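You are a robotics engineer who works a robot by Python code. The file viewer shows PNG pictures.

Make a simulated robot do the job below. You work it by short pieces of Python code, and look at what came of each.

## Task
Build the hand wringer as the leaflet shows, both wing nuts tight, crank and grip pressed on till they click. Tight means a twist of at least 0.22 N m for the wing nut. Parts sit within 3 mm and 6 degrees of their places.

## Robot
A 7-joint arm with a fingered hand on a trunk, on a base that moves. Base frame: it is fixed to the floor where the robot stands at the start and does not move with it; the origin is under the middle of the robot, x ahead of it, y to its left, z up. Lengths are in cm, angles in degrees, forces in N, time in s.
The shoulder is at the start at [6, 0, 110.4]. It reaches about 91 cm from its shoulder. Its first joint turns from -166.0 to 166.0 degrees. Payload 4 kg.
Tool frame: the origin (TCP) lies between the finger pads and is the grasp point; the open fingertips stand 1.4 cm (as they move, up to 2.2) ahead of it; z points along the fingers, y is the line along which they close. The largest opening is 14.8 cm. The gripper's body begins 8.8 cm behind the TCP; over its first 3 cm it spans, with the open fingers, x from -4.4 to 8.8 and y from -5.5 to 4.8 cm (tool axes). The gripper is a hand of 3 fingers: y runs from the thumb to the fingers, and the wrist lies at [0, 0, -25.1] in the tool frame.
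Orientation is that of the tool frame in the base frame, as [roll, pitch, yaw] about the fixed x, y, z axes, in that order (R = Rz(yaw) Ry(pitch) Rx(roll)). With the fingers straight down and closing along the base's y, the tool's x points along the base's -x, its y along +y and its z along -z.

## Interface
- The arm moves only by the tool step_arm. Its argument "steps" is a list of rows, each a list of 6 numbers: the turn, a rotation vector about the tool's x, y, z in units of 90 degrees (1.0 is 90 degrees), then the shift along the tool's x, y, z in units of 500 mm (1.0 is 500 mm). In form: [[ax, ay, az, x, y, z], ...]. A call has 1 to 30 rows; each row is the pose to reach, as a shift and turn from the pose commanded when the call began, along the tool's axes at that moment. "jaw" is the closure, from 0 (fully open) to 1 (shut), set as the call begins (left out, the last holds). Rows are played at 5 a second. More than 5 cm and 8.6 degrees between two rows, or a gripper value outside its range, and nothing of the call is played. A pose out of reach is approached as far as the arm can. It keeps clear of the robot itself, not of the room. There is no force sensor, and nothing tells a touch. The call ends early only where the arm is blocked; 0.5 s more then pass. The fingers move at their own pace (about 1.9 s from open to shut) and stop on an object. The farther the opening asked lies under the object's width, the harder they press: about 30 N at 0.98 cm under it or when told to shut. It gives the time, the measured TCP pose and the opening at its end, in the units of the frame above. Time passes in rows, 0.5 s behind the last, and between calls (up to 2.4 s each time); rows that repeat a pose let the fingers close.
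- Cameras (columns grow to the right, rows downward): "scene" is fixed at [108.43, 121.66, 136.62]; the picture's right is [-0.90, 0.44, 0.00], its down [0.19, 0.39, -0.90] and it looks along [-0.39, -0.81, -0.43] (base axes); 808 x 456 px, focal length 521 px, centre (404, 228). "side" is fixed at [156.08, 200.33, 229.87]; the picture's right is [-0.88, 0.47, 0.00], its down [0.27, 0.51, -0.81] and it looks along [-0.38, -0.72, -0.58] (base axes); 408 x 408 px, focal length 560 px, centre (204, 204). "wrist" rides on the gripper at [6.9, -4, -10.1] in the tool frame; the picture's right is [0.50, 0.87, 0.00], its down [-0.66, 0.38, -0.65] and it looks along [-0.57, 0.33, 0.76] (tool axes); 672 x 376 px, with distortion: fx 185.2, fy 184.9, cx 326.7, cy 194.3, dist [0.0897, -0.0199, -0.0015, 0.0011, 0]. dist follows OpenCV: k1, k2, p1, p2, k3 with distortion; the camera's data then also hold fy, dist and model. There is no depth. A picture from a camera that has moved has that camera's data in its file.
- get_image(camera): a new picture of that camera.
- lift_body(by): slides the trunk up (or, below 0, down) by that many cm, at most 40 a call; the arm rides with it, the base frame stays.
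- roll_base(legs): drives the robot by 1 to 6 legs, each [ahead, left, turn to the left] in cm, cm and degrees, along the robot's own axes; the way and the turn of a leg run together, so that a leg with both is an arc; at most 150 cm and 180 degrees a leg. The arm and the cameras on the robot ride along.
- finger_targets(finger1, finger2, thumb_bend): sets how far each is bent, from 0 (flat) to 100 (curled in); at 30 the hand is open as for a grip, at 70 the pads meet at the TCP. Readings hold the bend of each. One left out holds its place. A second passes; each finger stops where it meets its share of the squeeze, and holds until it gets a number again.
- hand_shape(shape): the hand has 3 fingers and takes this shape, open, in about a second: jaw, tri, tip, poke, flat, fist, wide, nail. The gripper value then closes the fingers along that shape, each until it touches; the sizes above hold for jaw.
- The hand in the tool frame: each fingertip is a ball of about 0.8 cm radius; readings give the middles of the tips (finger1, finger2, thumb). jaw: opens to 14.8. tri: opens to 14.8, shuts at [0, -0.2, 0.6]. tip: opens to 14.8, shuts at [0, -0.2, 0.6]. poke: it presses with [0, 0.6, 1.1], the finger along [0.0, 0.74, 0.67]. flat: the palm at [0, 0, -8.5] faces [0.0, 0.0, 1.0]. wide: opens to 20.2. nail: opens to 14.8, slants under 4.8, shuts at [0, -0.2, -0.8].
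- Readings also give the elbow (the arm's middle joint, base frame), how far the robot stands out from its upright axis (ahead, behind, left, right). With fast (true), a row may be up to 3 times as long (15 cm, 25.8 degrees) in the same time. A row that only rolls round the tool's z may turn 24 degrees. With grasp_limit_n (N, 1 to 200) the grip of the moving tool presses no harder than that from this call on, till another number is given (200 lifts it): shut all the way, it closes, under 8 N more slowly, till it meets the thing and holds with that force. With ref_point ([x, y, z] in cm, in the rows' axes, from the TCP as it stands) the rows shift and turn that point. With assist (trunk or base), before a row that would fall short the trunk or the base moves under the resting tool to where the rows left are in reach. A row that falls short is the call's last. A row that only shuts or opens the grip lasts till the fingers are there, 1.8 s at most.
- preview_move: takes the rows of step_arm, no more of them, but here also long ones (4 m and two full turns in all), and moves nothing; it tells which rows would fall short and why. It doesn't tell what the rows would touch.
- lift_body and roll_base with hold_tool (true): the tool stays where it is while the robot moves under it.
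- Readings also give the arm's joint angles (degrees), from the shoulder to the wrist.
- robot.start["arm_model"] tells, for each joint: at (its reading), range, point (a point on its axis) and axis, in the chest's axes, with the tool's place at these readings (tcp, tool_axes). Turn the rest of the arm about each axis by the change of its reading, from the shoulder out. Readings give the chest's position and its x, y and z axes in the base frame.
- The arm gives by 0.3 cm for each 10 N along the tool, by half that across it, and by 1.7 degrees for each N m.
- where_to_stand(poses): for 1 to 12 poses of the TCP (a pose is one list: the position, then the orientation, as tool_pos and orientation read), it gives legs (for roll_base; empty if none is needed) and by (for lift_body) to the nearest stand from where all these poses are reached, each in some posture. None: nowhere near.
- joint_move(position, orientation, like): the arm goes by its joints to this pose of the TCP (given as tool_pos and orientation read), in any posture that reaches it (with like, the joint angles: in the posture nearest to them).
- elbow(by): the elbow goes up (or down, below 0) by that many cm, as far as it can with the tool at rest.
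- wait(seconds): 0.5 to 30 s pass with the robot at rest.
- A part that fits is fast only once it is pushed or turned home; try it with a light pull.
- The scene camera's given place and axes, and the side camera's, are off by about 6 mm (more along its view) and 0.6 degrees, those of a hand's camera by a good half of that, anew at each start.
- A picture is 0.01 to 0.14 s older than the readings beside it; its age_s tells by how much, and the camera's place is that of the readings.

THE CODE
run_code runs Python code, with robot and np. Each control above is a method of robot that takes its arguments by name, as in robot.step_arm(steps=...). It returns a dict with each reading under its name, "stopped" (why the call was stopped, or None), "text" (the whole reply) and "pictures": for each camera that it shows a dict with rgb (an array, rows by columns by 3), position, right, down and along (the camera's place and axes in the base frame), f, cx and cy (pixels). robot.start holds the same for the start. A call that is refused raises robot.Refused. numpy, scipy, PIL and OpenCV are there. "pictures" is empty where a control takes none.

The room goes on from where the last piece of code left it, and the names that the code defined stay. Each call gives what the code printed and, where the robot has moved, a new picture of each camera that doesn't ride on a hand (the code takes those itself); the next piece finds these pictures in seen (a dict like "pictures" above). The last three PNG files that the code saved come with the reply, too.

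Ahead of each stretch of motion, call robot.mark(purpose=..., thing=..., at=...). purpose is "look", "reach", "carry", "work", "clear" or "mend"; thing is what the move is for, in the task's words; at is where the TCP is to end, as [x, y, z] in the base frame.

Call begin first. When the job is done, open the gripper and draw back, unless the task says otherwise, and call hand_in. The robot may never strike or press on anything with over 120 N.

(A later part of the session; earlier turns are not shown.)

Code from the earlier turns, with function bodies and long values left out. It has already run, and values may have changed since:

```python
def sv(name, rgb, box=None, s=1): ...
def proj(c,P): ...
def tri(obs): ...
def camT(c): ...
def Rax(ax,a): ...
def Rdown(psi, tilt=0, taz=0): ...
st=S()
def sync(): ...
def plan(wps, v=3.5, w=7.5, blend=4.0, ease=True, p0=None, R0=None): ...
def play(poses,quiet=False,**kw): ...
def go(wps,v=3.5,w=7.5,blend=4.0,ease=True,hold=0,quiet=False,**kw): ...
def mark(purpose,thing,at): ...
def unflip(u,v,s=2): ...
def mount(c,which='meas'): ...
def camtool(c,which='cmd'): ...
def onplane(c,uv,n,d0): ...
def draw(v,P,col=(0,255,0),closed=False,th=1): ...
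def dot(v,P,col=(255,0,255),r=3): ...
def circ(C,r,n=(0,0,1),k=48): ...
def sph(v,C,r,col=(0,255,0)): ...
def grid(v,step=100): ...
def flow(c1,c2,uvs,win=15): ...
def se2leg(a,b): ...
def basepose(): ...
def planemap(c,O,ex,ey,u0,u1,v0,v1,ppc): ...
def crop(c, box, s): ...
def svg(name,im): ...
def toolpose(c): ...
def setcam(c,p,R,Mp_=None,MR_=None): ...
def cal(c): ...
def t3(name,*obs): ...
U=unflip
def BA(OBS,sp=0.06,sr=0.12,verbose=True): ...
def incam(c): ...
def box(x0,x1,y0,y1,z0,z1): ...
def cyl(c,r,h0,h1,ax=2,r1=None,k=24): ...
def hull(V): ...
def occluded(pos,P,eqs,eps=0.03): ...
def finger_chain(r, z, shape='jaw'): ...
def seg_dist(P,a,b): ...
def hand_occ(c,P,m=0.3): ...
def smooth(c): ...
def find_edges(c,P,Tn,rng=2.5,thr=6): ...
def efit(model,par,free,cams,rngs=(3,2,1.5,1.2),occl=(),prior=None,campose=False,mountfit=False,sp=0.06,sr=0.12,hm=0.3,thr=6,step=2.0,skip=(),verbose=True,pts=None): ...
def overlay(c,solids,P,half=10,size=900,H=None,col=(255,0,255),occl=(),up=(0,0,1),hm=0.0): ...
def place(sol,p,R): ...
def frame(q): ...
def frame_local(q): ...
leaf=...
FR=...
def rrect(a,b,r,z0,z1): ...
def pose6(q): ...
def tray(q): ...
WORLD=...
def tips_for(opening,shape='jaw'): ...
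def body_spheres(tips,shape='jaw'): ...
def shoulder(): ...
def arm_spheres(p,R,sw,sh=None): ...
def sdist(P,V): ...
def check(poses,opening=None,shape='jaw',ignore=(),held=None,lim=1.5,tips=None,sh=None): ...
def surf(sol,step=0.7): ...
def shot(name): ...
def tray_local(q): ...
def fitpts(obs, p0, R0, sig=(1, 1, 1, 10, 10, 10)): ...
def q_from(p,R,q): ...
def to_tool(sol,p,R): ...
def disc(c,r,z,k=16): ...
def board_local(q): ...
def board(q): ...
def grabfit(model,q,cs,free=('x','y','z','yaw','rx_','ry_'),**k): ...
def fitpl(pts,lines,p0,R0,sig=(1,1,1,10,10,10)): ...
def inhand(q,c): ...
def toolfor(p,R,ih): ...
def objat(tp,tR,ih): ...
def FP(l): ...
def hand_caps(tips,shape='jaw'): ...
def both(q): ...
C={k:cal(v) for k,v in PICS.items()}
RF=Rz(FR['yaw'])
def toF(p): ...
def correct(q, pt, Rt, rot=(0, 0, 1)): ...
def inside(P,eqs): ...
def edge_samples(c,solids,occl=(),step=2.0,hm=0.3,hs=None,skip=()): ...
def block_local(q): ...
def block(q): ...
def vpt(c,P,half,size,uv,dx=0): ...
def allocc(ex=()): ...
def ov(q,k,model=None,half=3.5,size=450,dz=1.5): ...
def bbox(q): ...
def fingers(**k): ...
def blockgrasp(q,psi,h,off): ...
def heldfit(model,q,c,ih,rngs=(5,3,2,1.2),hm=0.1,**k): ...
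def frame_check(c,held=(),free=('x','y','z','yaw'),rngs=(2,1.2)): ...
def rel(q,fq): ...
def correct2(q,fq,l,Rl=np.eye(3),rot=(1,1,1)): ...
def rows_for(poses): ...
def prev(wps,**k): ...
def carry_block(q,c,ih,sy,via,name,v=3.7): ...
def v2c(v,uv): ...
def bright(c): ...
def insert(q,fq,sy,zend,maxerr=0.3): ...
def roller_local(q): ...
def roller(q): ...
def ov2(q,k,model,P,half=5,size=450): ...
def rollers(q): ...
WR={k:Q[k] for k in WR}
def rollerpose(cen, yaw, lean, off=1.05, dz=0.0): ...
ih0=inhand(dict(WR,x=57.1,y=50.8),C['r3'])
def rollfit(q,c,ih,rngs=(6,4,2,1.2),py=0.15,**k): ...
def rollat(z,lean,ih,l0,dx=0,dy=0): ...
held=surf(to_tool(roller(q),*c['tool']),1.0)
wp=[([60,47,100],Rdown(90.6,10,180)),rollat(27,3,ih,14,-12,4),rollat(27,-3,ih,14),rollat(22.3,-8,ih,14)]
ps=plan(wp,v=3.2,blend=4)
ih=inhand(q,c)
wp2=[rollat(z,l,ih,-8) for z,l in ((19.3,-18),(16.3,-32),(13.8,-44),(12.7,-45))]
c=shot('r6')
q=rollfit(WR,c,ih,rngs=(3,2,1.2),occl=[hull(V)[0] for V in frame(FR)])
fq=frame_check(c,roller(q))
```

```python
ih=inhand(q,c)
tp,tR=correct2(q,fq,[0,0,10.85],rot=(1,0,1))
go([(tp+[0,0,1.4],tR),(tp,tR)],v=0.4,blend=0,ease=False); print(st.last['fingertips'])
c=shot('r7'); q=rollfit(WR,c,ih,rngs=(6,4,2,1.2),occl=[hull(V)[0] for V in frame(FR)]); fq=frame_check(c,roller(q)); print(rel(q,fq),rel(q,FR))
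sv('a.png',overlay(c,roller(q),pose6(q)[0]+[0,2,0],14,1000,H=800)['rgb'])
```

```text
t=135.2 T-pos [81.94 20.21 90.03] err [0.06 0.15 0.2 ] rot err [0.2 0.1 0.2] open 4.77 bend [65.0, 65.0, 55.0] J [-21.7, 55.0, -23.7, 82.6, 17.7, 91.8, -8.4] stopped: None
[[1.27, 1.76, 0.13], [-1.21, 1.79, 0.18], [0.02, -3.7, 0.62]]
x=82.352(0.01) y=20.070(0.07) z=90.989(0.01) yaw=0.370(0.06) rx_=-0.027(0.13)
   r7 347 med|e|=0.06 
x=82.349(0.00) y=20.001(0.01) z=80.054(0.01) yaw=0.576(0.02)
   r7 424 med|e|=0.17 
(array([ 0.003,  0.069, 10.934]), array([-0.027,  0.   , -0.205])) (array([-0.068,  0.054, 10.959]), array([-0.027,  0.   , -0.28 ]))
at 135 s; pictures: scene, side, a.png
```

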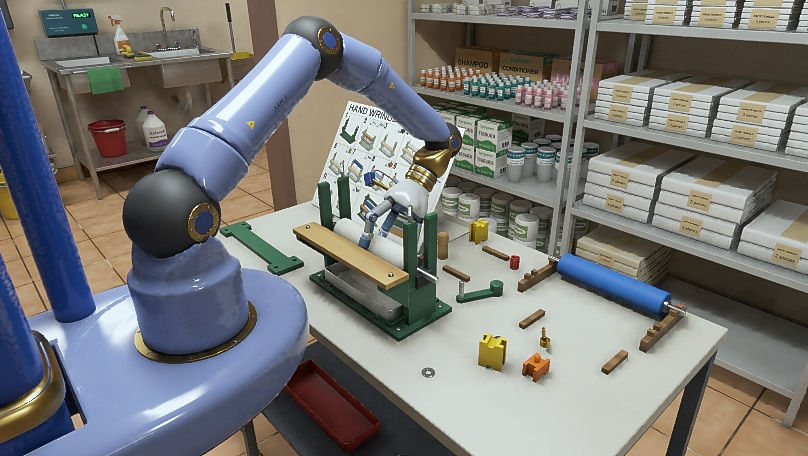

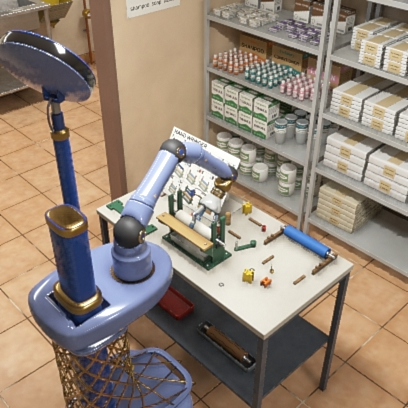

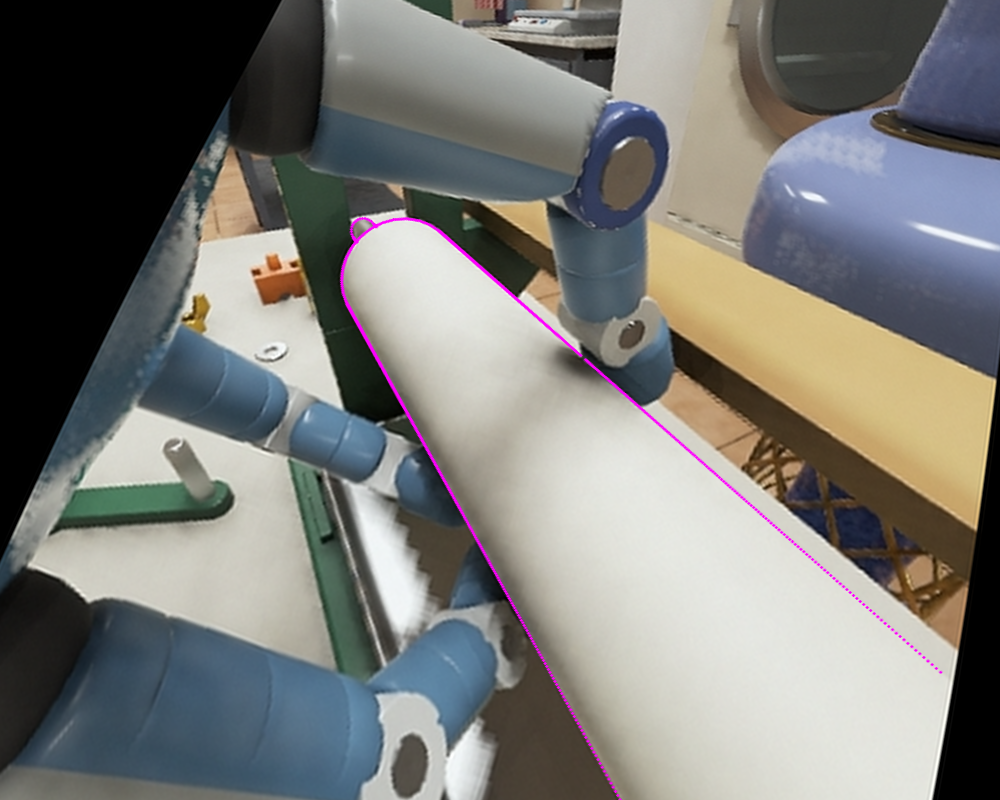

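```python
WORLD['in_white']=place(roller_local(WR),FP([0,0,10.92]),RF)
check([(st.p+[0,0,.1],st.R),(st.p-st.R[:,2]*8,st.R)],8.2)
mark('clear','white roller',st.p-st.R[:,2]*8)
play([(st.p,st.R)],jaw=1-8.2/20.2); print(st.last['fingertips'])
c=shot('r8')
hub=tri([(C['k8'],U(945,683)),(C['k14'],U(105,556)),(C['g8'],U(626,233))]); pin=tri([(C['k8'],U(1089,500)),(C['k14'],U(248,461)),(C['g8'],U(680,249))]); print(hub,pin)
def stad(x0,x1,r,z0,z1,k=8):
    t=np.linspace(-np.pi/2,np.pi/2,k+1); P=[[x1+r*np.cos(a),r*np.sin(a)] for a in t]+[[x0,r],[x0,-r]]
    return np.array([[x,y,z] for x,y in P for z in (z0,z1)])
def chcyl(c,r,z0,z1,ch,k=24): return np.r_[cyl(c,r,z0,z1-ch,k=k),cyl(c,r-ch,z0,z1,k=k)[k:]]
def crank_local(q): return [chcyl((0,0),q['hr'],0,q['hh'],.12),stad(0,q['l'],q['aw'],0,q['at']),chcyl((q['l'],0),q['pr'],q['at'],q['ph'],.1,16)]
def crank(q): return place(crank_local(q),*pose6(q))
d=pin[0]-hub[0]
CR=dict(x=hub[0][0],y=hub[0][1],z=80.0,yaw=np.degrees(np.arctan2(d[1],d[0])),l=np.hypot(d[0],d[1]),hr=1.25,hh=hub[0][2]-80,aw=.9,at=.8,pr=.4,ph=pin[0][2]-80)
names=['k8','k10','k14','r6','r7','g8','g5','h5','h6','b3','b4','f7','k7']
CR=efit(crank,CR,[k for k in CR if k!='z'],[C[k] for k in names],rngs=(3,2,1.5,1),step=1.5,occl=allocc())
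def gripm_local(q): return [chcyl((0,0),q['r'],0,q['h'],q['ch'])]
def gripm(q): return place(gripm_local(q),*pose6(q))
GR=dict(x=62.1,y=17.8,z=80.0,yaw=0,r=1.2,h=5.9,ch=.3)
GR=efit(gripm,GR,['x','y','r','h'],[C[k] for k in ['b1','b2r','b3','b4','d2','f1','f7','f8','g8','h6','r5','r6']],rngs=(3,2,1.5,1),step=1.5,occl=allocc())
sv('a.png',np.concatenate([np.concatenate([ov2(CR,k,crank,[68.5,34.5,81.5],6) for k in ('k8','k14','b4')],1),np.concatenate([ov2(GR,k,gripm,[62.1,17.8,83],4.5) for k in ('b3','f1','r5')],1)]))
```

```text
clearance: board-thumbdistal 0.08 at [81.9 20.1 89.9]; in_white-f2distal 0.42 at [81.9 20.1 89.9]
t=136.4 T-pos [81.82 20.17 89.83] err [-0.06  0.11 -0.  ] rot err [ 0.1 -0.   0.2] open 8.3 bend [47.0, 47.0, 48.0] J [-21.7, 55.1, -23.6, 82.4, 17.7, 91.8, -8.4] stopped: None
[[4.37, 2.5, 0.58], [-4.25, 2.51, 0.6], [0.02, -4.88, 0.63]]
(array([64.595, 35.498, 82.22 ]), [array([ 0.1, -0.3]), array([-0.9,  0.1]), array([0.1, 0.3])]) (array([71.524, 32.651, 84.434]), [array([1.1, 0.6]), array([-0.8,  0.7]), array([0.9, 0. ])])
x=64.544(0.01) y=35.504(0.01) yaw=-22.231(0.07) l=7.582(0.01) hr=1.330(0.01) hh=2.520(0.01) aw=0.859(0.00) at=1.077(0.01) pr=0.487(0.01) ph=4.549(0.01)
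   k8 306 med|e|=0.28 
   k10 312 med|e|=0.64 
   k14 196 med|e|=0.52 
   r6 134 med|e|=0.45 
   r7 125 med|e|=0.31 
   g8 156 med|e|=0.30 
   g5 95 med|e|=0.29 
   h5 135 med|e|=0.30 
   h6 146 med|e|=0.31 
   b3 127 med|e|=0.34 
   b4 109 med|e|=0.50 
   f7 134 med|e|=0.23 
   k7 138 med|e|=0.59 
x=61.791(0.02) y=17.844(0.01) r=1.172(0.01) h=6.163(0.03)
   b1 75 med|e|=0.21 
   b2r 46 med|e|=0.10 
   b3 67 med|e|=0.31 
   b4 42 med|e|=0.21 
   d2 47 med|e|=0.26 
   f1 64 med|e|=0.29 
   f7 66 med|e|=0.24 
   f8 60 med|e|=0.26 
   g8 23 med|e|=0.22 
   h6 0 med|e|=-1.00 
   r5 24 med|e|=0.22 
   r6 38 med|e|=0.66
at 136 s; pictures: scene, side, a.png
```

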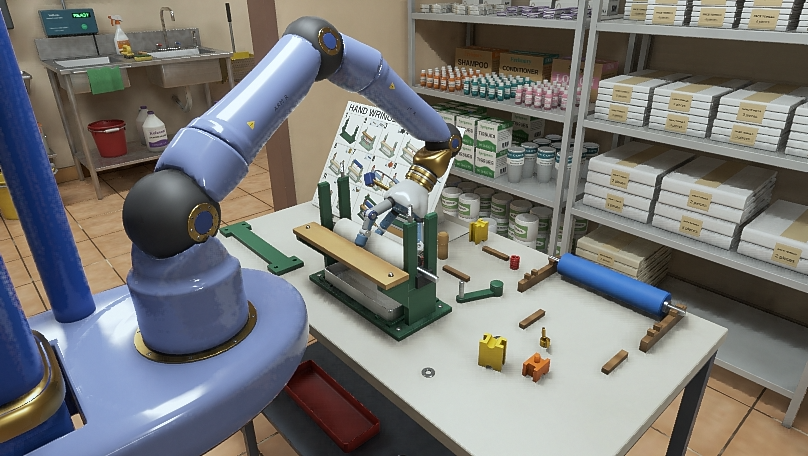

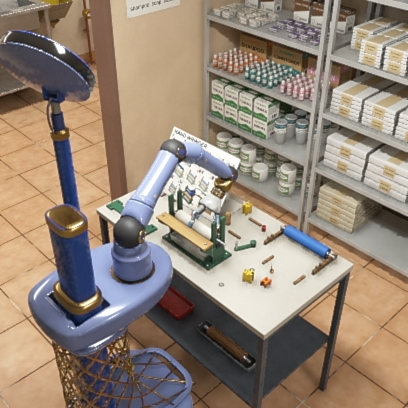

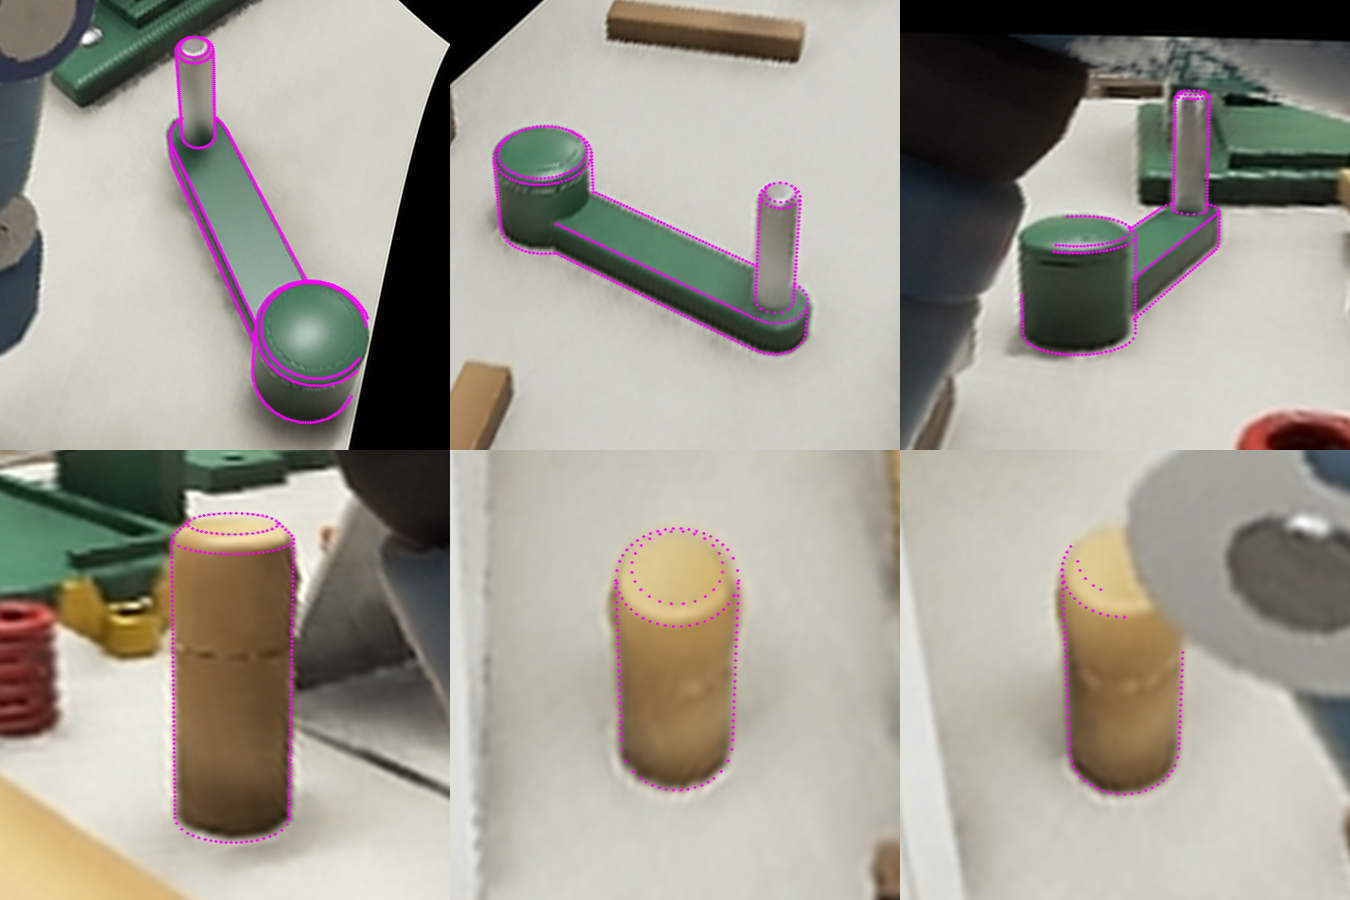

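```python
CR.update(hr=1.3,hh=2.45,aw=.85,at=1.02,pr=.48,ph=4.5,l=7.56); GR.update(r=1.16,h=6.1)
WORLD['crank']=crank(CR); WORLD['grip']=gripm(GR)
# leaflet's free edge from close pictures
e1_,_a=tri([(C['h1'],U(438,505)),(C['h4'],U(451,502)),(C['h2'],U(333,432))]); print(e1_,_a)
print(tri([(C['f7'],U(627,131)),(C['d2'],U(95,272))]),tri([(C['f7'],U(166,124)),(C['w0'],(208,259))]))
sv('a.png',overlay(C['d2'],leaf,[58,13,95],20,900)['rgb']); sv('b.png',overlay(C['k5'],leaf,[58,13,95],20,900)['rgb'])
def mind(poses,opening=None,shape='jaw',keys=None,tips=None,arm=False,sh=None):
    Q,r,nm=body_spheres(tips if tips is not None else tips_for(opening,shape),shape); P=np.concatenate([Q@R.T+p for p,R in poses]); rr=np.tile(r,len(poses)); N=nm*len(poses)
    if arm:
        for p,R in poses:
            A,ra=arm_spheres(p,R,0,sh); P=np.r_[P,A]; rr=np.r_[rr,ra]; N=N+['arm']*len(ra)
    o=[]
    for k in keys:
        d=np.min([sdist(P,V) for V in WORLD[k]],0)-rr; o.append((round(float(d.min()),2),k,N[d.argmin()]))
    return min(o)
for psi in range(60,260,10):
    R=Rdown(psi); g=np.array([GR['x'],GR['y'],84.8])
    print(psi,mind([(g+[0,0,h],R) for h in (0,1.5,3)],4.0,keys=['leaflet','spr2','bsticks']),mind([(np.array([71.55,32.64,z]),R) for z in (85.8,88,90)],4.0,keys=['frame','in_white']))
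```

```text
[65.943 14.077 80.502] [array([ 1.6, -0.3]), array([-0.4, -0.7]), array([-1.9,  1.3])]
(array([ 50.673,  13.495, 106.493]), [array([ 0. , -0.6]), array([0.8, 0.7])]) (array([ 52.394, -28.498, 106.571]), [array([-0.1, -0.1]), array([-0.1,  0.1])])
60 (0.31, 'leaflet', 'f1prox') (1.98, 'frame', 'thumbknuckle')
70 (-0.43, 'leaflet', 'f1prox') (1.11, 'frame', 'thumbknuckle')
80 (-1.07, 'leaflet', 'f1prox') (0.55, 'frame', 'thumbknuckle')
90 (-1.06, 'leaflet', 'f1prox') (0.45, 'frame', 'thumbknuckle')
100 (-1.13, 'leaflet', 'f1knuckle') (0.61, 'frame', 'thumbknuckle')
110 (-1.27, 'leaflet', 'f1knuckle') (1.28, 'frame', 'thumbknuckle')
120 (-1.15, 'leaflet', 'f1mid') (1.6, 'frame', 'camera')
130 (-1.04, 'leaflet', 'f1mid') (0.28, 'frame', 'camera')
140 (-0.69, 'leaflet', 'f1mid') (-1.14, 'frame', 'camera')
150 (-0.17, 'leaflet', 'f1distal') (-2.39, 'frame', 'camera')
160 (0.21, 'leaflet', 'f1distal') (-0.92, 'frame', 'camera')
170 (0.54, 'leaflet', 'palm') (0.51, 'frame', 'camera')
180 (0.31, 'leaflet', 'f2prox') (1.86, 'frame', 'camera')
190 (-0.43, 'leaflet', 'f2prox') (1.11, 'frame', 'f1knuckle')
200 (-1.07, 'leaflet', 'f2prox') (0.55, 'frame', 'f1knuckle')
210 (-1.06, 'leaflet', 'f2prox') (0.46, 'frame', 'f1knuckle')
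220 (-1.13, 'leaflet', 'f2knuckle') (0.61, 'frame', 'f1knuckle')
230 (-1.27, 'leaflet', 'f2knuckle') (1.28, 'frame', 'f1knuckle')
240 (-1.15, 'leaflet', 'f2mid') (2.18, 'frame', 'f1knuckle')
250 (-1.04, 'leaflet', 'f2mid') (3.16, 'frame', 'f1knuckle')
at 136 s; pictures: a.png, b.png
```

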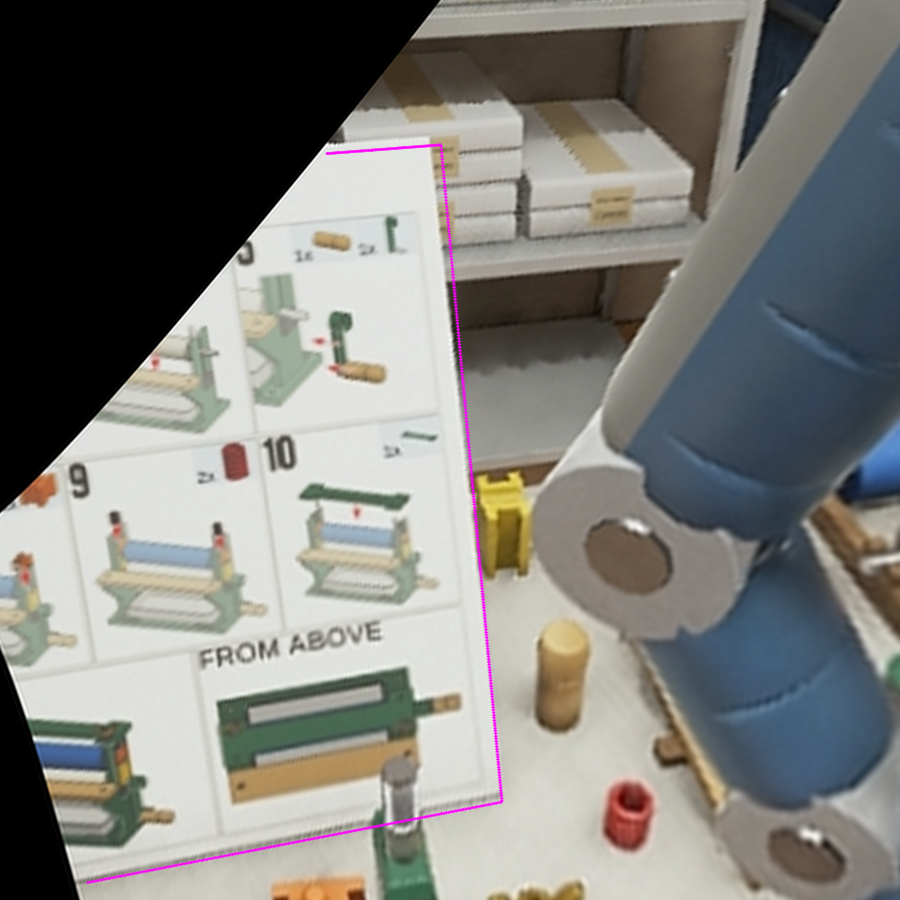

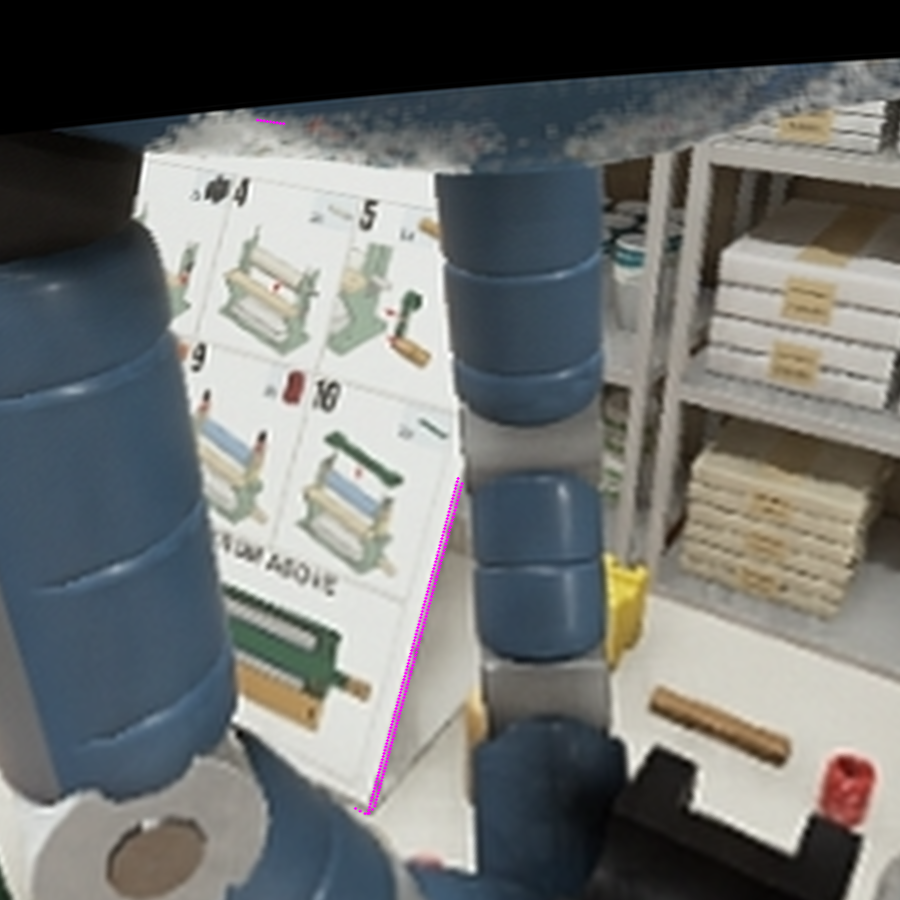

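```python
leaf=[np.array([[66.3,14.0,80.0],[66.9,-28.5,80.0],[52.0,13.8,106.9],[52.5,-28.5,106.9],[65.7,14.0,80.0],[66.3,-28.5,80.0],[51.4,13.8,106.6],[51.9,-28.5,106.6]])]
WORLD['leaflet'][0]=leaf[0]
gR=Rdown(174,5,-90); gp=np.array([GR['x'],GR['y'],84.0])-gR[:,2]*0.6
pre=gp+[0.3,0.7,4.0]
wp=[(st.p-st.R[:,2]*7+[-.3,0,-.1],None),([69,23,95],Rdown(125,20,0)),(pre+[0.8,3,2.5],gR),(pre,gR)]
ps=plan(wp,v=3.5,w=7.5,blend=3); check(ps[:3],8.2); check(ps[2:],7,lim=1.5); check(ps[-4:],4.2); check(plan([(gp+[0,0,2],gR),(gp,gR)],p0=pre,R0=gR,v=1),4.2)
prev(wp+[(gp,gR)])
```

```text
clearance: board-thumbdistal 1.42 at [80.7 20.  91. ]; in_white-thumbdistal 0.47 at [80.7 20.  91. ]
clearance: leaflet-f2knuckle 1.34 at [62.1 18.6 88.6]
clearance: all over 1.5
clearance: leaflet-f1distal 0.88 at [61.8 17.9 84.6]; grip-f2distal 0.79 at [61.8 18.  86.8]
every row is in reach
at 136 s; pictures: scene, side
```

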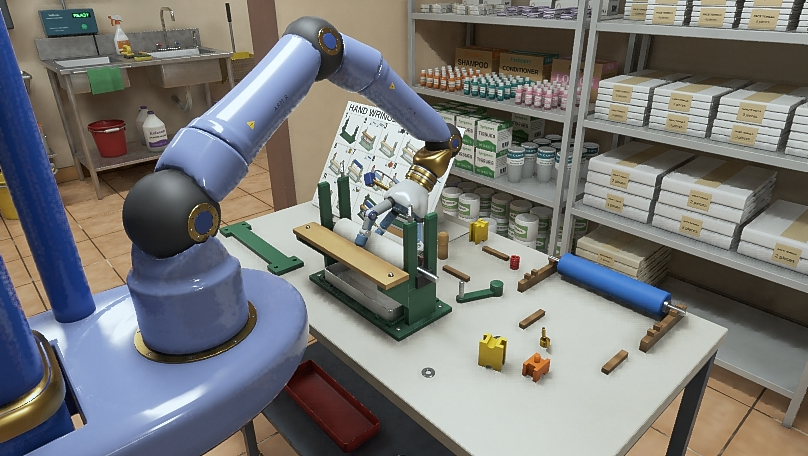

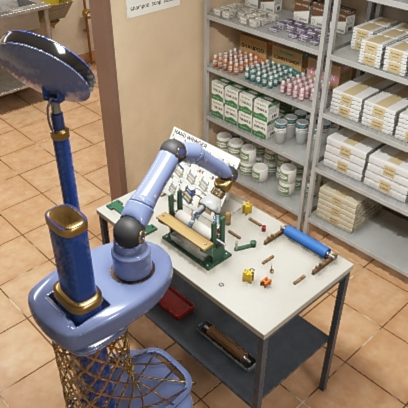

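```python
play(ps[:3],quiet=True)
mark('reach','grip',gp)
play(ps[3:],jaw=1-4.2/20.2); print(st.last['fingertips'])
c=shot('p1'); sv('a.png',c['rgb'][::-1,::-1],s=2)
q=efit(gripm,GR,['x','y'],[c],rngs=(3,2,1.2),step=1,hm=.15)
sv('b.png',camT(seen['scene'])['rgb'],(290,150,480,345),5)
```

```text
t=141.0 T-pos [62.14 18.78 88.69] err [0.05 0.18 0.09] rot err [-0.  -0.2  0.2] open 4.13 bend [59.0, 59.0, 59.0] J [-8.7, 49.8, -5.7, 76.0, 11.6, 54.5, -86.0] stopped: None
[[2.47, 1.42, 0.59], [-2.47, 1.32, 0.64], [0.03, -2.84, 0.59]]
x=61.845(0.02) y=17.777(0.02)
   p1 122 med|e|=0.38
at 141 s; pictures: scene, side, a.png, b.png
```

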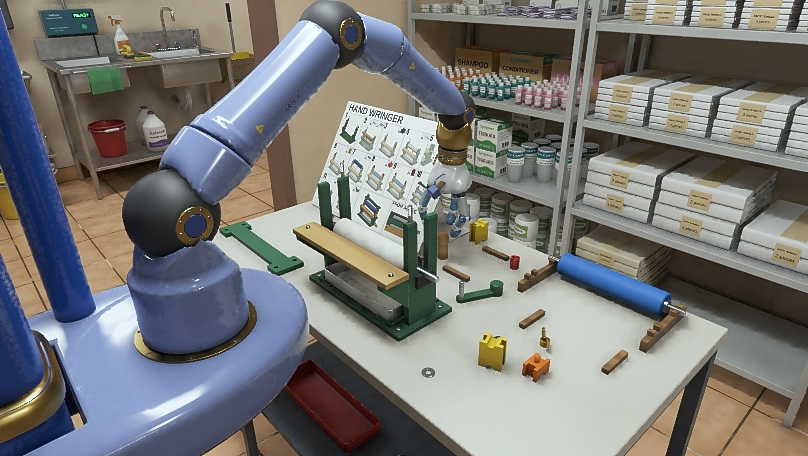

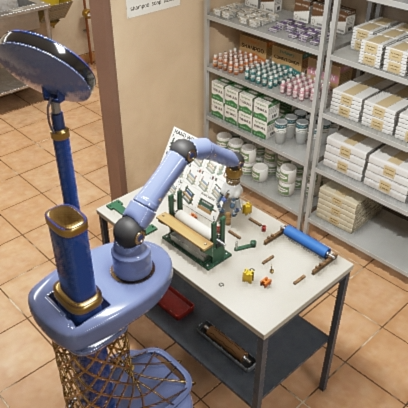

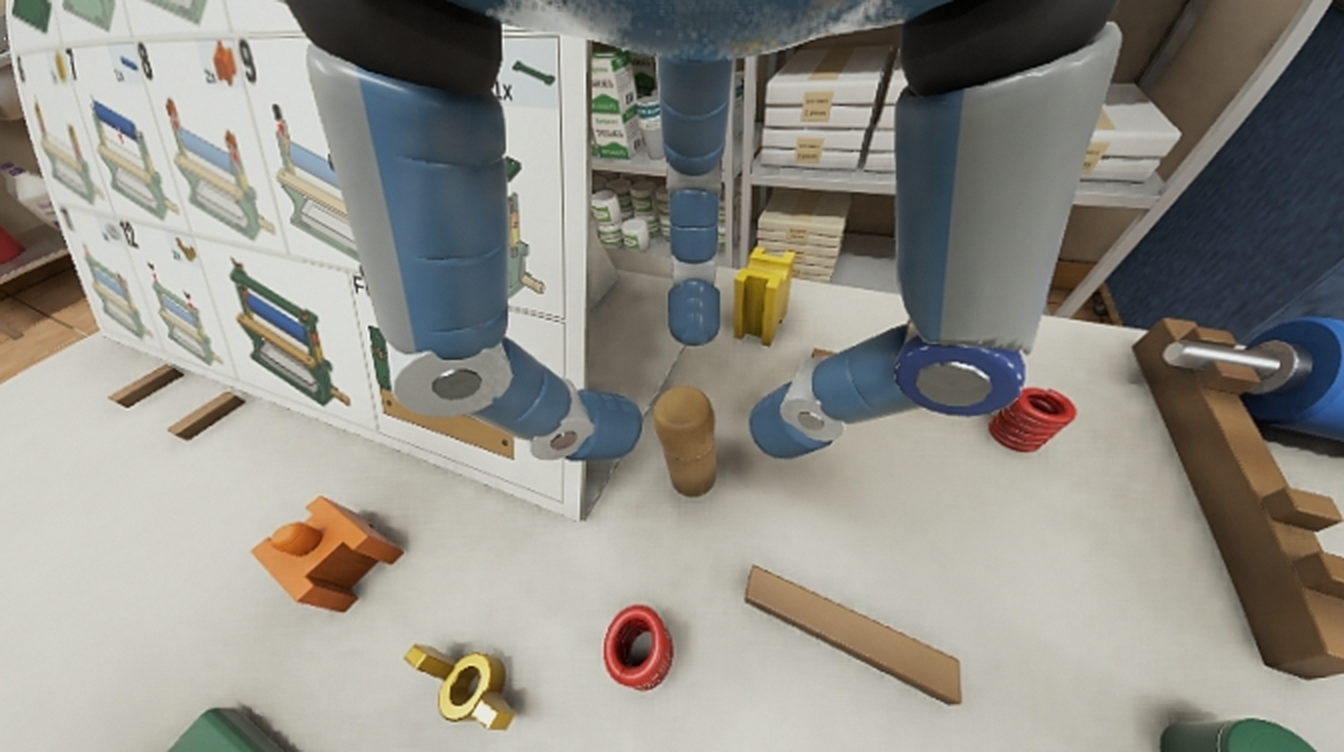

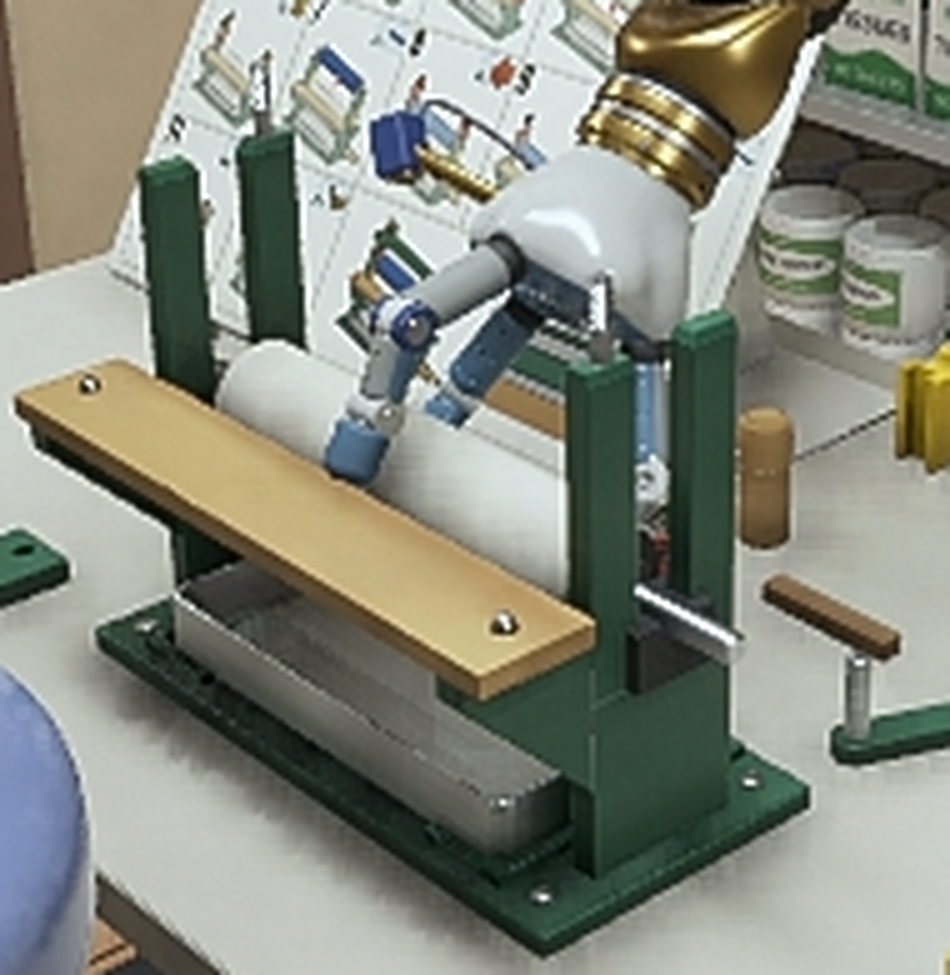

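```python
GR.update(x=61.83,y=17.8)
gp=np.array([GR['x'],GR['y'],84.0])-gR[:,2]*0.6-[.03,.08,.05]
go([(gp+[0,0.15,2.2],gR),(gp,gR)],v=1.3,blend=1)
play([(st.p,st.R)],jaw=1.0,grasp_limit_n=30); print(st.last['fingertips'])
c=shot('p2'); ih=inhand(GR,c)
PIN=pose6(CR)[0]+pose6(CR)[1]@[CR['l'],0,0]; print(PIN)
mark('carry','grip',PIN+[0,0,5.6])
del WORLD['grip']
go([(st.p+[0.1,0.3,2.0],None),(st.p+[2,4.5,6.5],Rdown(178,3,-90))],v=2.0,blend=1.5); print(st.last['fingertips'])
c=shot('p3'); sv('a.png',c['rgb'][::-1,::-1],s=2)
```

```text
t=142.4 T-pos [61.88 17.85 84.62] err [0.08 0.08 0.07] rot err [-0.  -0.2  0.2] open 4.13 bend [59.0, 59.0, 59.0] J [-9.0, 54.3, -5.0, 75.1, 11.7, 50.9, -85.5] stopped: None
t=144.0 T-pos [61.87 17.84 84.59] err [0.07 0.07 0.04] rot err [-0.  -0.2  0.2] open 1.95 bend [66.0, 65.0, 66.0] J [-9.0, 54.3, -5.0, 75.1, 11.7, 50.8, -85.5] stopped: None
[[1.5, 0.95, 0.5], [-1.64, 0.93, 0.56], [-0.04, -1.28, 0.4]]
[71.542 32.643 80.   ]
t=145.6 T-pos [63.8  22.3  90.99] err [ 0.    0.03 -0.06] rot err [-0.1  0.1  0.1] open 1.95 bend [66.0, 65.0, 66.0] J [-6.0, 44.3, -5.4, 81.7, 8.5, 54.1, -91.0] stopped: None
[[1.5, 0.95, 0.5], [-1.64, 0.93, 0.56], [-0.04, -1.28, 0.4]]
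at 146 s; pictures: scene, side, a.png
```

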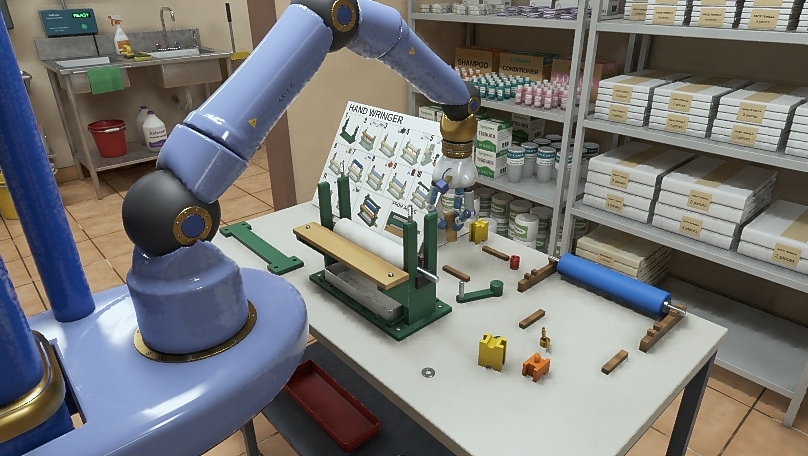

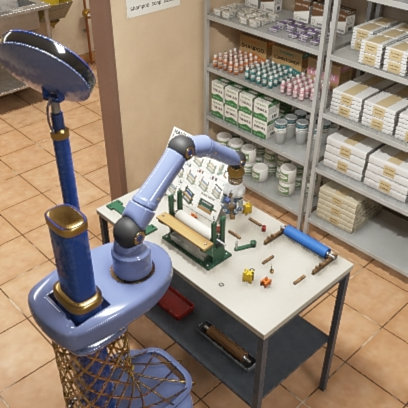

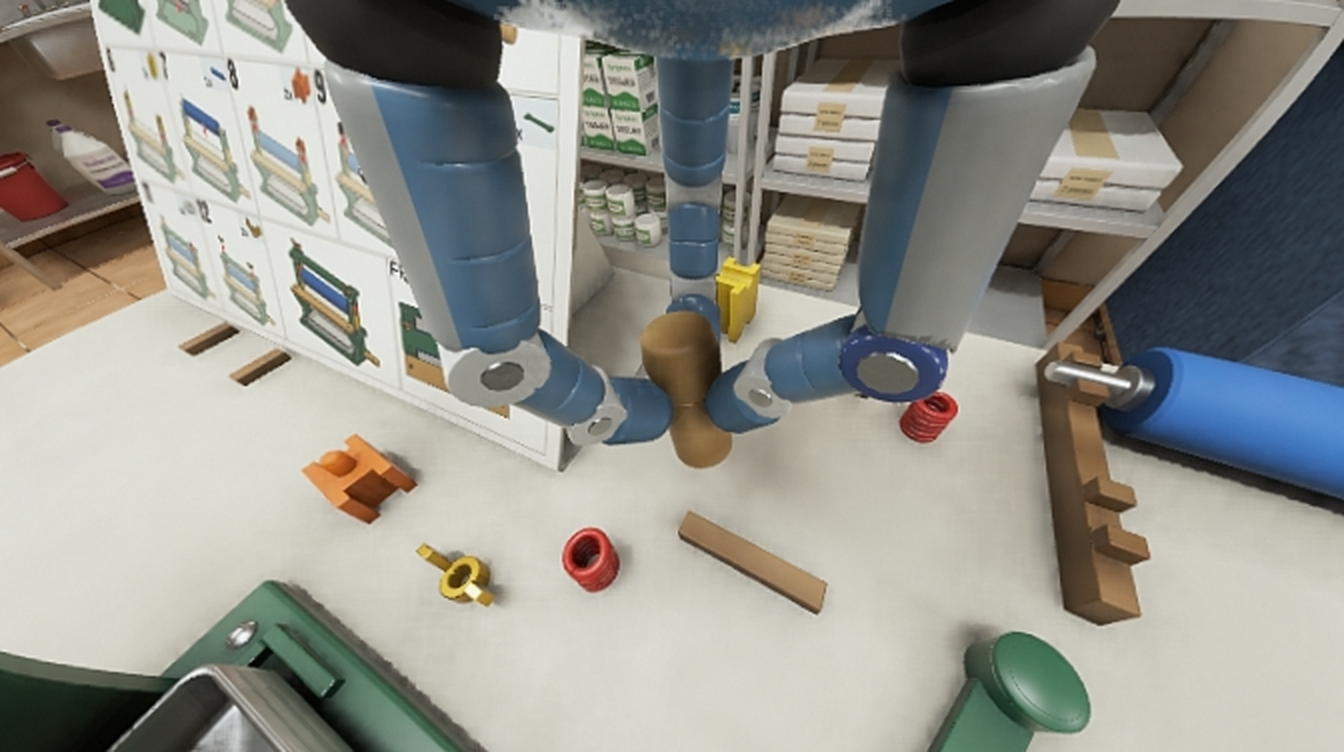

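```python
def axfit(model,q0,c,ih,rngs=(5,3,2,1.2),prior=None,hm=0.12,step=1,**k):
    p,R=objat(*c['tool'],ih); a=R[:,2]
    q=dict(q0,x=p[0],y=p[1],z=p[2],yaw=0,ry_=np.degrees(np.arctan2(a[0],a[2])),rx_=-np.degrees(np.arcsin(a[1])))
    return efit(model,q,['x','y','z','rx_','ry_'],[c],rngs=rngs,step=step,prior=prior or dict(rx_=4,ry_=4,z=.3),thr=4,hm=hm,**k)
def gripm_local(q):
    k=24; r=q['r']
    return [np.r_[cyl((0,0),r,0.12,3.6),cyl((0,0),r-.12,0,1)[:k]],np.r_[cyl((0,0),r,3.6,q['zb_'],r1=q['rb']),cyl((0,0),q['rt'],0,q['h']-.2)[k:],cyl((0,0),q['rt']-.2,0,q['h'])[k:]]]
GR.update(rb=1.22,zb_=5.2,rt=1.1)
G_=efit(gripm,GR,['r','h','rb','rt','x','y'],[C[k] for k in ['b1','b2r','b3','b4','d2','f1','f7','f8','r5','p1']],rngs=(2,1.5,1),step=1,occl=allocc(),prior=dict(rb=.1,rt=.1),hm=.15)
GR.update({k:G_[k] for k in ('r','h','rb','rt')})
q=axfit(gripm,GR,c,ih); ih=inhand(q,c); print(ih[0],ih[1][:,2])
sv('a.png',np.concatenate([overlay(c,gripm(q),st.p-[0,0,1.5],4,700)['rgb'],ov2(G_,'p1',gripm,[61.8,17.8,83],4,700)],1))
```

```text
r=1.193(0.01) h=6.119(0.02) rb=1.280(0.02) rt=1.140(0.01) x=61.839(0.01) y=17.802(0.01)
   b1 98 med|e|=0.19 
   b2r 95 med|e|=0.15 
   b3 140 med|e|=0.21 
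   b4 99 med|e|=0.26 
   d2 96 med|e|=0.24 
   f1 87 med|e|=0.16 
   f7 94 med|e|=0.22 
   f8 94 med|e|=0.18 
   r5 43 med|e|=0.08 
   p1 157 med|e|=0.16 
x=63.923(0.05) y=22.496(0.04) z=86.863(0.15) rx_=1.120(0.42) ry_=3.160(0.92)
   p3 105 med|e|=0.25 
[ 0.053 -0.444  4.101] [ 0.056  0.072 -0.996]
at 146 s; pictures: a.png
```

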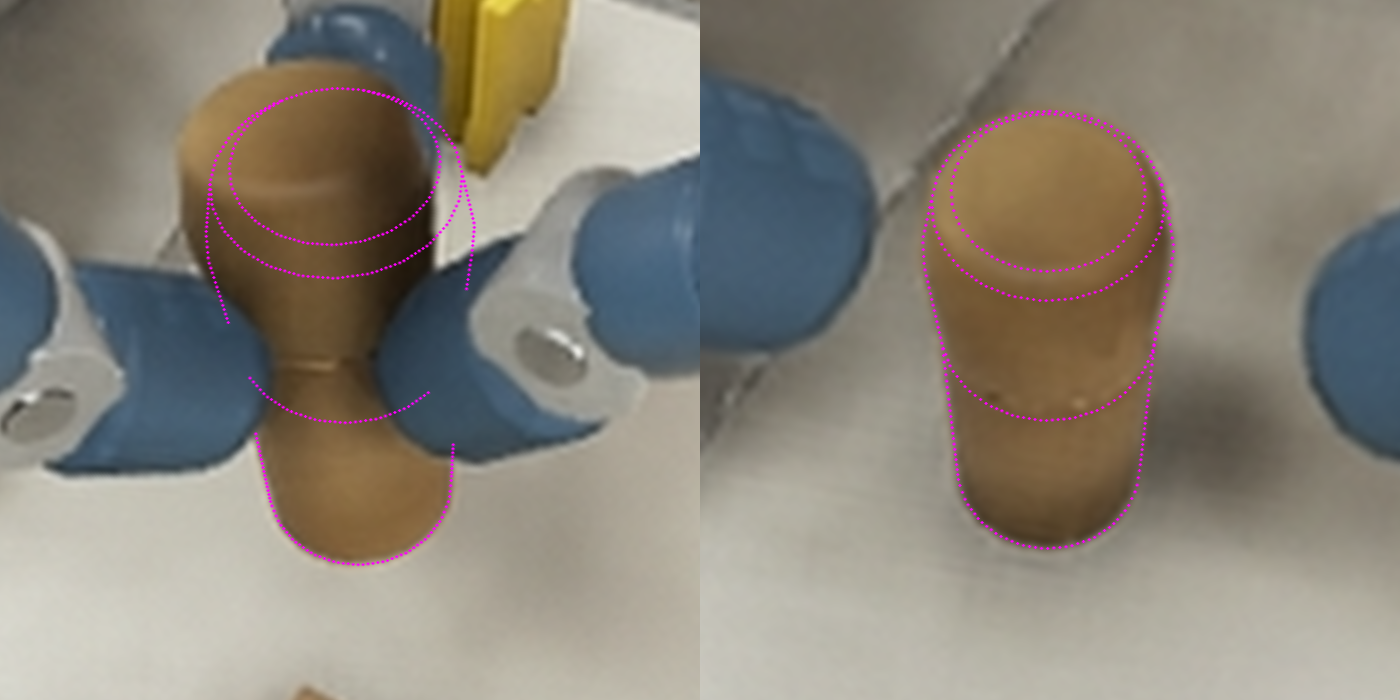

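```python
def score(model,q,c,hm=0.12,occl=(),thr=4,step=1):
    S_,P,Tn=edge_samples(c,model(q),occl,step,hm)
    if len(P)<5: return 0
    u,nv,ok,w=find_edges(c,P,Tn,1.2,thr); e=((np.atleast_2d(proj(c,P))-u)*nv).sum(1)
    return float((ok*w*np.exp(-(e/0.6)**2)).sum()/len(P))
def multifit(model,q0,c,free,sig,n=400,top=5,rngs=(2.5,1.5,1),hm=0.12,occl=(),prior=None,pivot=None,step=1,seed=0):
    rs=np.random.RandomState(seed); cand=[]
    S_,P,Tn=edge_samples(c,model(q0),occl,1.5,hm); p0,R0=pose6(q0); Pl=(P-p0)@R0; Tl=Tn@R0
    pv=np.zeros(3) if pivot is None else np.array(pivot,float)
    for i in range(n):
        q=dict(q0)
        for k,s in zip(free,sig): q[k]=q0.get(k,0)+(rs.randn()*s if i else 0)
        p,R=pose6(q); p=p+(R0-R)@pv; q.update(x=p[0],y=p[1],z=p[2])
        Pw=Pl@R.T+p; u,nv,ok,w=find_edges(c,Pw,Tl@R.T,2.0,4); e=((np.atleast_2d(proj(c,Pw))-u)*nv).sum(1)
        cand.append(((ok*w*np.exp(-(e/1.5)**2)).mean(),q))
    cand.sort(key=lambda t:-t[0]); res=[]
    for s,q in cand[:top]:
        q=efit(model,q,free,[c],rngs=rngs,step=step,prior=prior or {},thr=4,hm=hm,occl=occl,verbose=False); res.append((score(model,q,c,hm,occl),q))
    res.sort(key=lambda t:-t[0]); q=res[0][1]
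    print('scores',[round(r[0],2) for r in res],' '.join('%s=%.2f'%(k,q[k]) for k in free)); return q
def axq(q0,c,ih):
    p,R=objat(*c['tool'],ih); a=R[:,2]
    return dict(q0,x=p[0],y=p[1],z=p[2],yaw=0,ry_=np.degrees(np.arctan2(a[0],a[2])),rx_=-np.degrees(np.arcsin(a[1])))
AX=['x','y','z','rx_','ry_']
ih=inhand(GR,C['p2'])
q=multifit(gripm,axq(GR,c,ih),c,AX,[.15,.15,.15,5,5],pivot=[0,0,4],prior=dict(z=.3,rx_=5,ry_=5)); ih=inhand(q,c); print(ih[0],ih[1][:,2])
T_=(c['tips']@c['tool'][1].T+c['tool'][0]-pose6(q)[0])@pose6(q)[1]; print(T_,np.hypot(T_[:,0],T_[:,1]))
sv('a.png',overlay(c,gripm(q),st.p-[0,0,1.5],4,700)['rgb'])
```

```text
scores [0.44, 0.24, 0.23, 0.21, 0.19] x=63.92 y=22.54 z=86.74 rx_=8.47 ry_=-1.16
[ 0.051 -0.496  4.22 ] [-0.015  0.202 -0.979]
[[ 1.481 -0.72   3.914]
 [-1.657 -0.598  3.897]
 [ 0.017  1.539  3.584]] [1.647 1.762 1.539]
at 146 s; pictures: a.png
```

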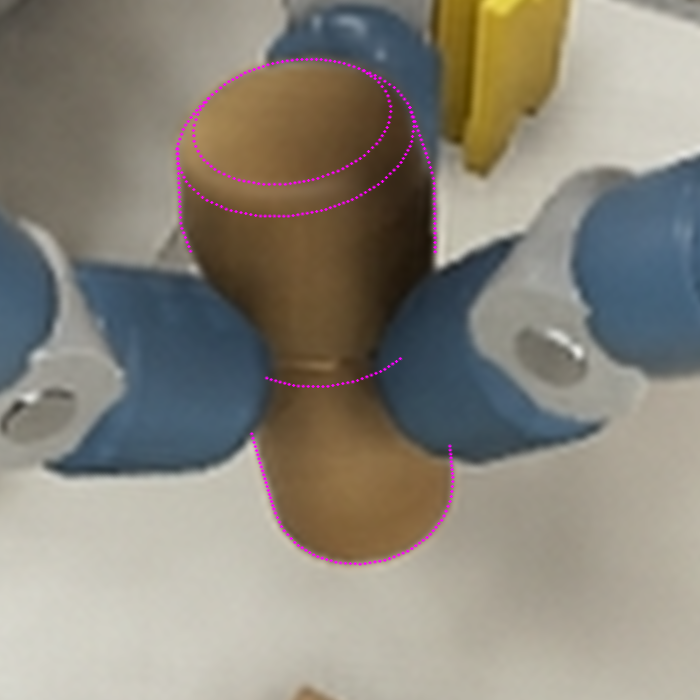

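```python
def axtool(pt,axis,ih,Rhint):
    # tool pose that puts the held part's origin at pt with its z along axis, nearest to Rhint
    a=Rhint@ih[1][:,2]; ax=np.array(axis,float); n=np.cross(a,ax); ang=np.degrees(np.arctan2(np.linalg.norm(n),a@ax))
    R=(Rax(n,ang) if ang>1e-6 else np.eye(3))@Rhint
    return np.array(pt,float)-R@ih[0],R
tp,tR=axtool(PIN+[0,0,5.3],[0,0,1],ih,Rdown(186))
held=surf(to_tool(gripm(q),*c['tool']),1)
wp=[(tp+[-1,-1.5,2.2],tR),(tp,tR)]
ps=plan(wp,v=3,blend=2); check(ps,held=held); check([(tp-[0,0,4.3],tR)]); play(ps); print(st.last['fingertips'])
c=shot('p4'); q=axfit(gripm,GR,c,ih,rngs=(2.5,1.5,1)); ih=inhand(q,c)
cq=efit(crank,CR,['x','y','yaw'],[c],rngs=(2.5,1.5,1),step=1,occl=[hull(V)[0] for V in gripm(q)])
PINc=pose6(cq)[0]+pose6(cq)[1]@[CR['l'],0,0]; print(PINc,pose6(q)[0])
sv('a.png',overlay(c,gripm(q)+crank(cq),PIN+[0,0,5],6,1000)['rgb'])
```

```text
clearance: crank-held 1.04 at [71.5 33.  89.5]
clearance: crank-thumbdistal 0.21 at [71.5 33.  85.2]
t=147.4 T-pos [71.5  33.04 89.58] err [-0.01  0.03  0.05] rot err [-0.2  0.   0.3] open 1.95 bend [66.0, 65.0, 66.0] J [14.8, 37.5, 0.4, 98.5, 14.9, 48.3, -121.2] stopped: None
[[1.5, 0.95, 0.5], [-1.64, 0.93, 0.56], [-0.04, -1.28, 0.4]]
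x=71.609(0.03) y=32.659(0.03) z=85.372(0.05) rx_=-0.353(0.55) ry_=-0.010(0.53)
   p4 159 med|e|=0.19 
x=64.661(0.02) y=35.540(0.02) yaw=-22.412(0.22)
   p4 200 med|e|=0.11 
[71.65  32.657 80.   ] [71.609 32.659 85.372]
at 147 s; pictures: scene, side, a.png
```

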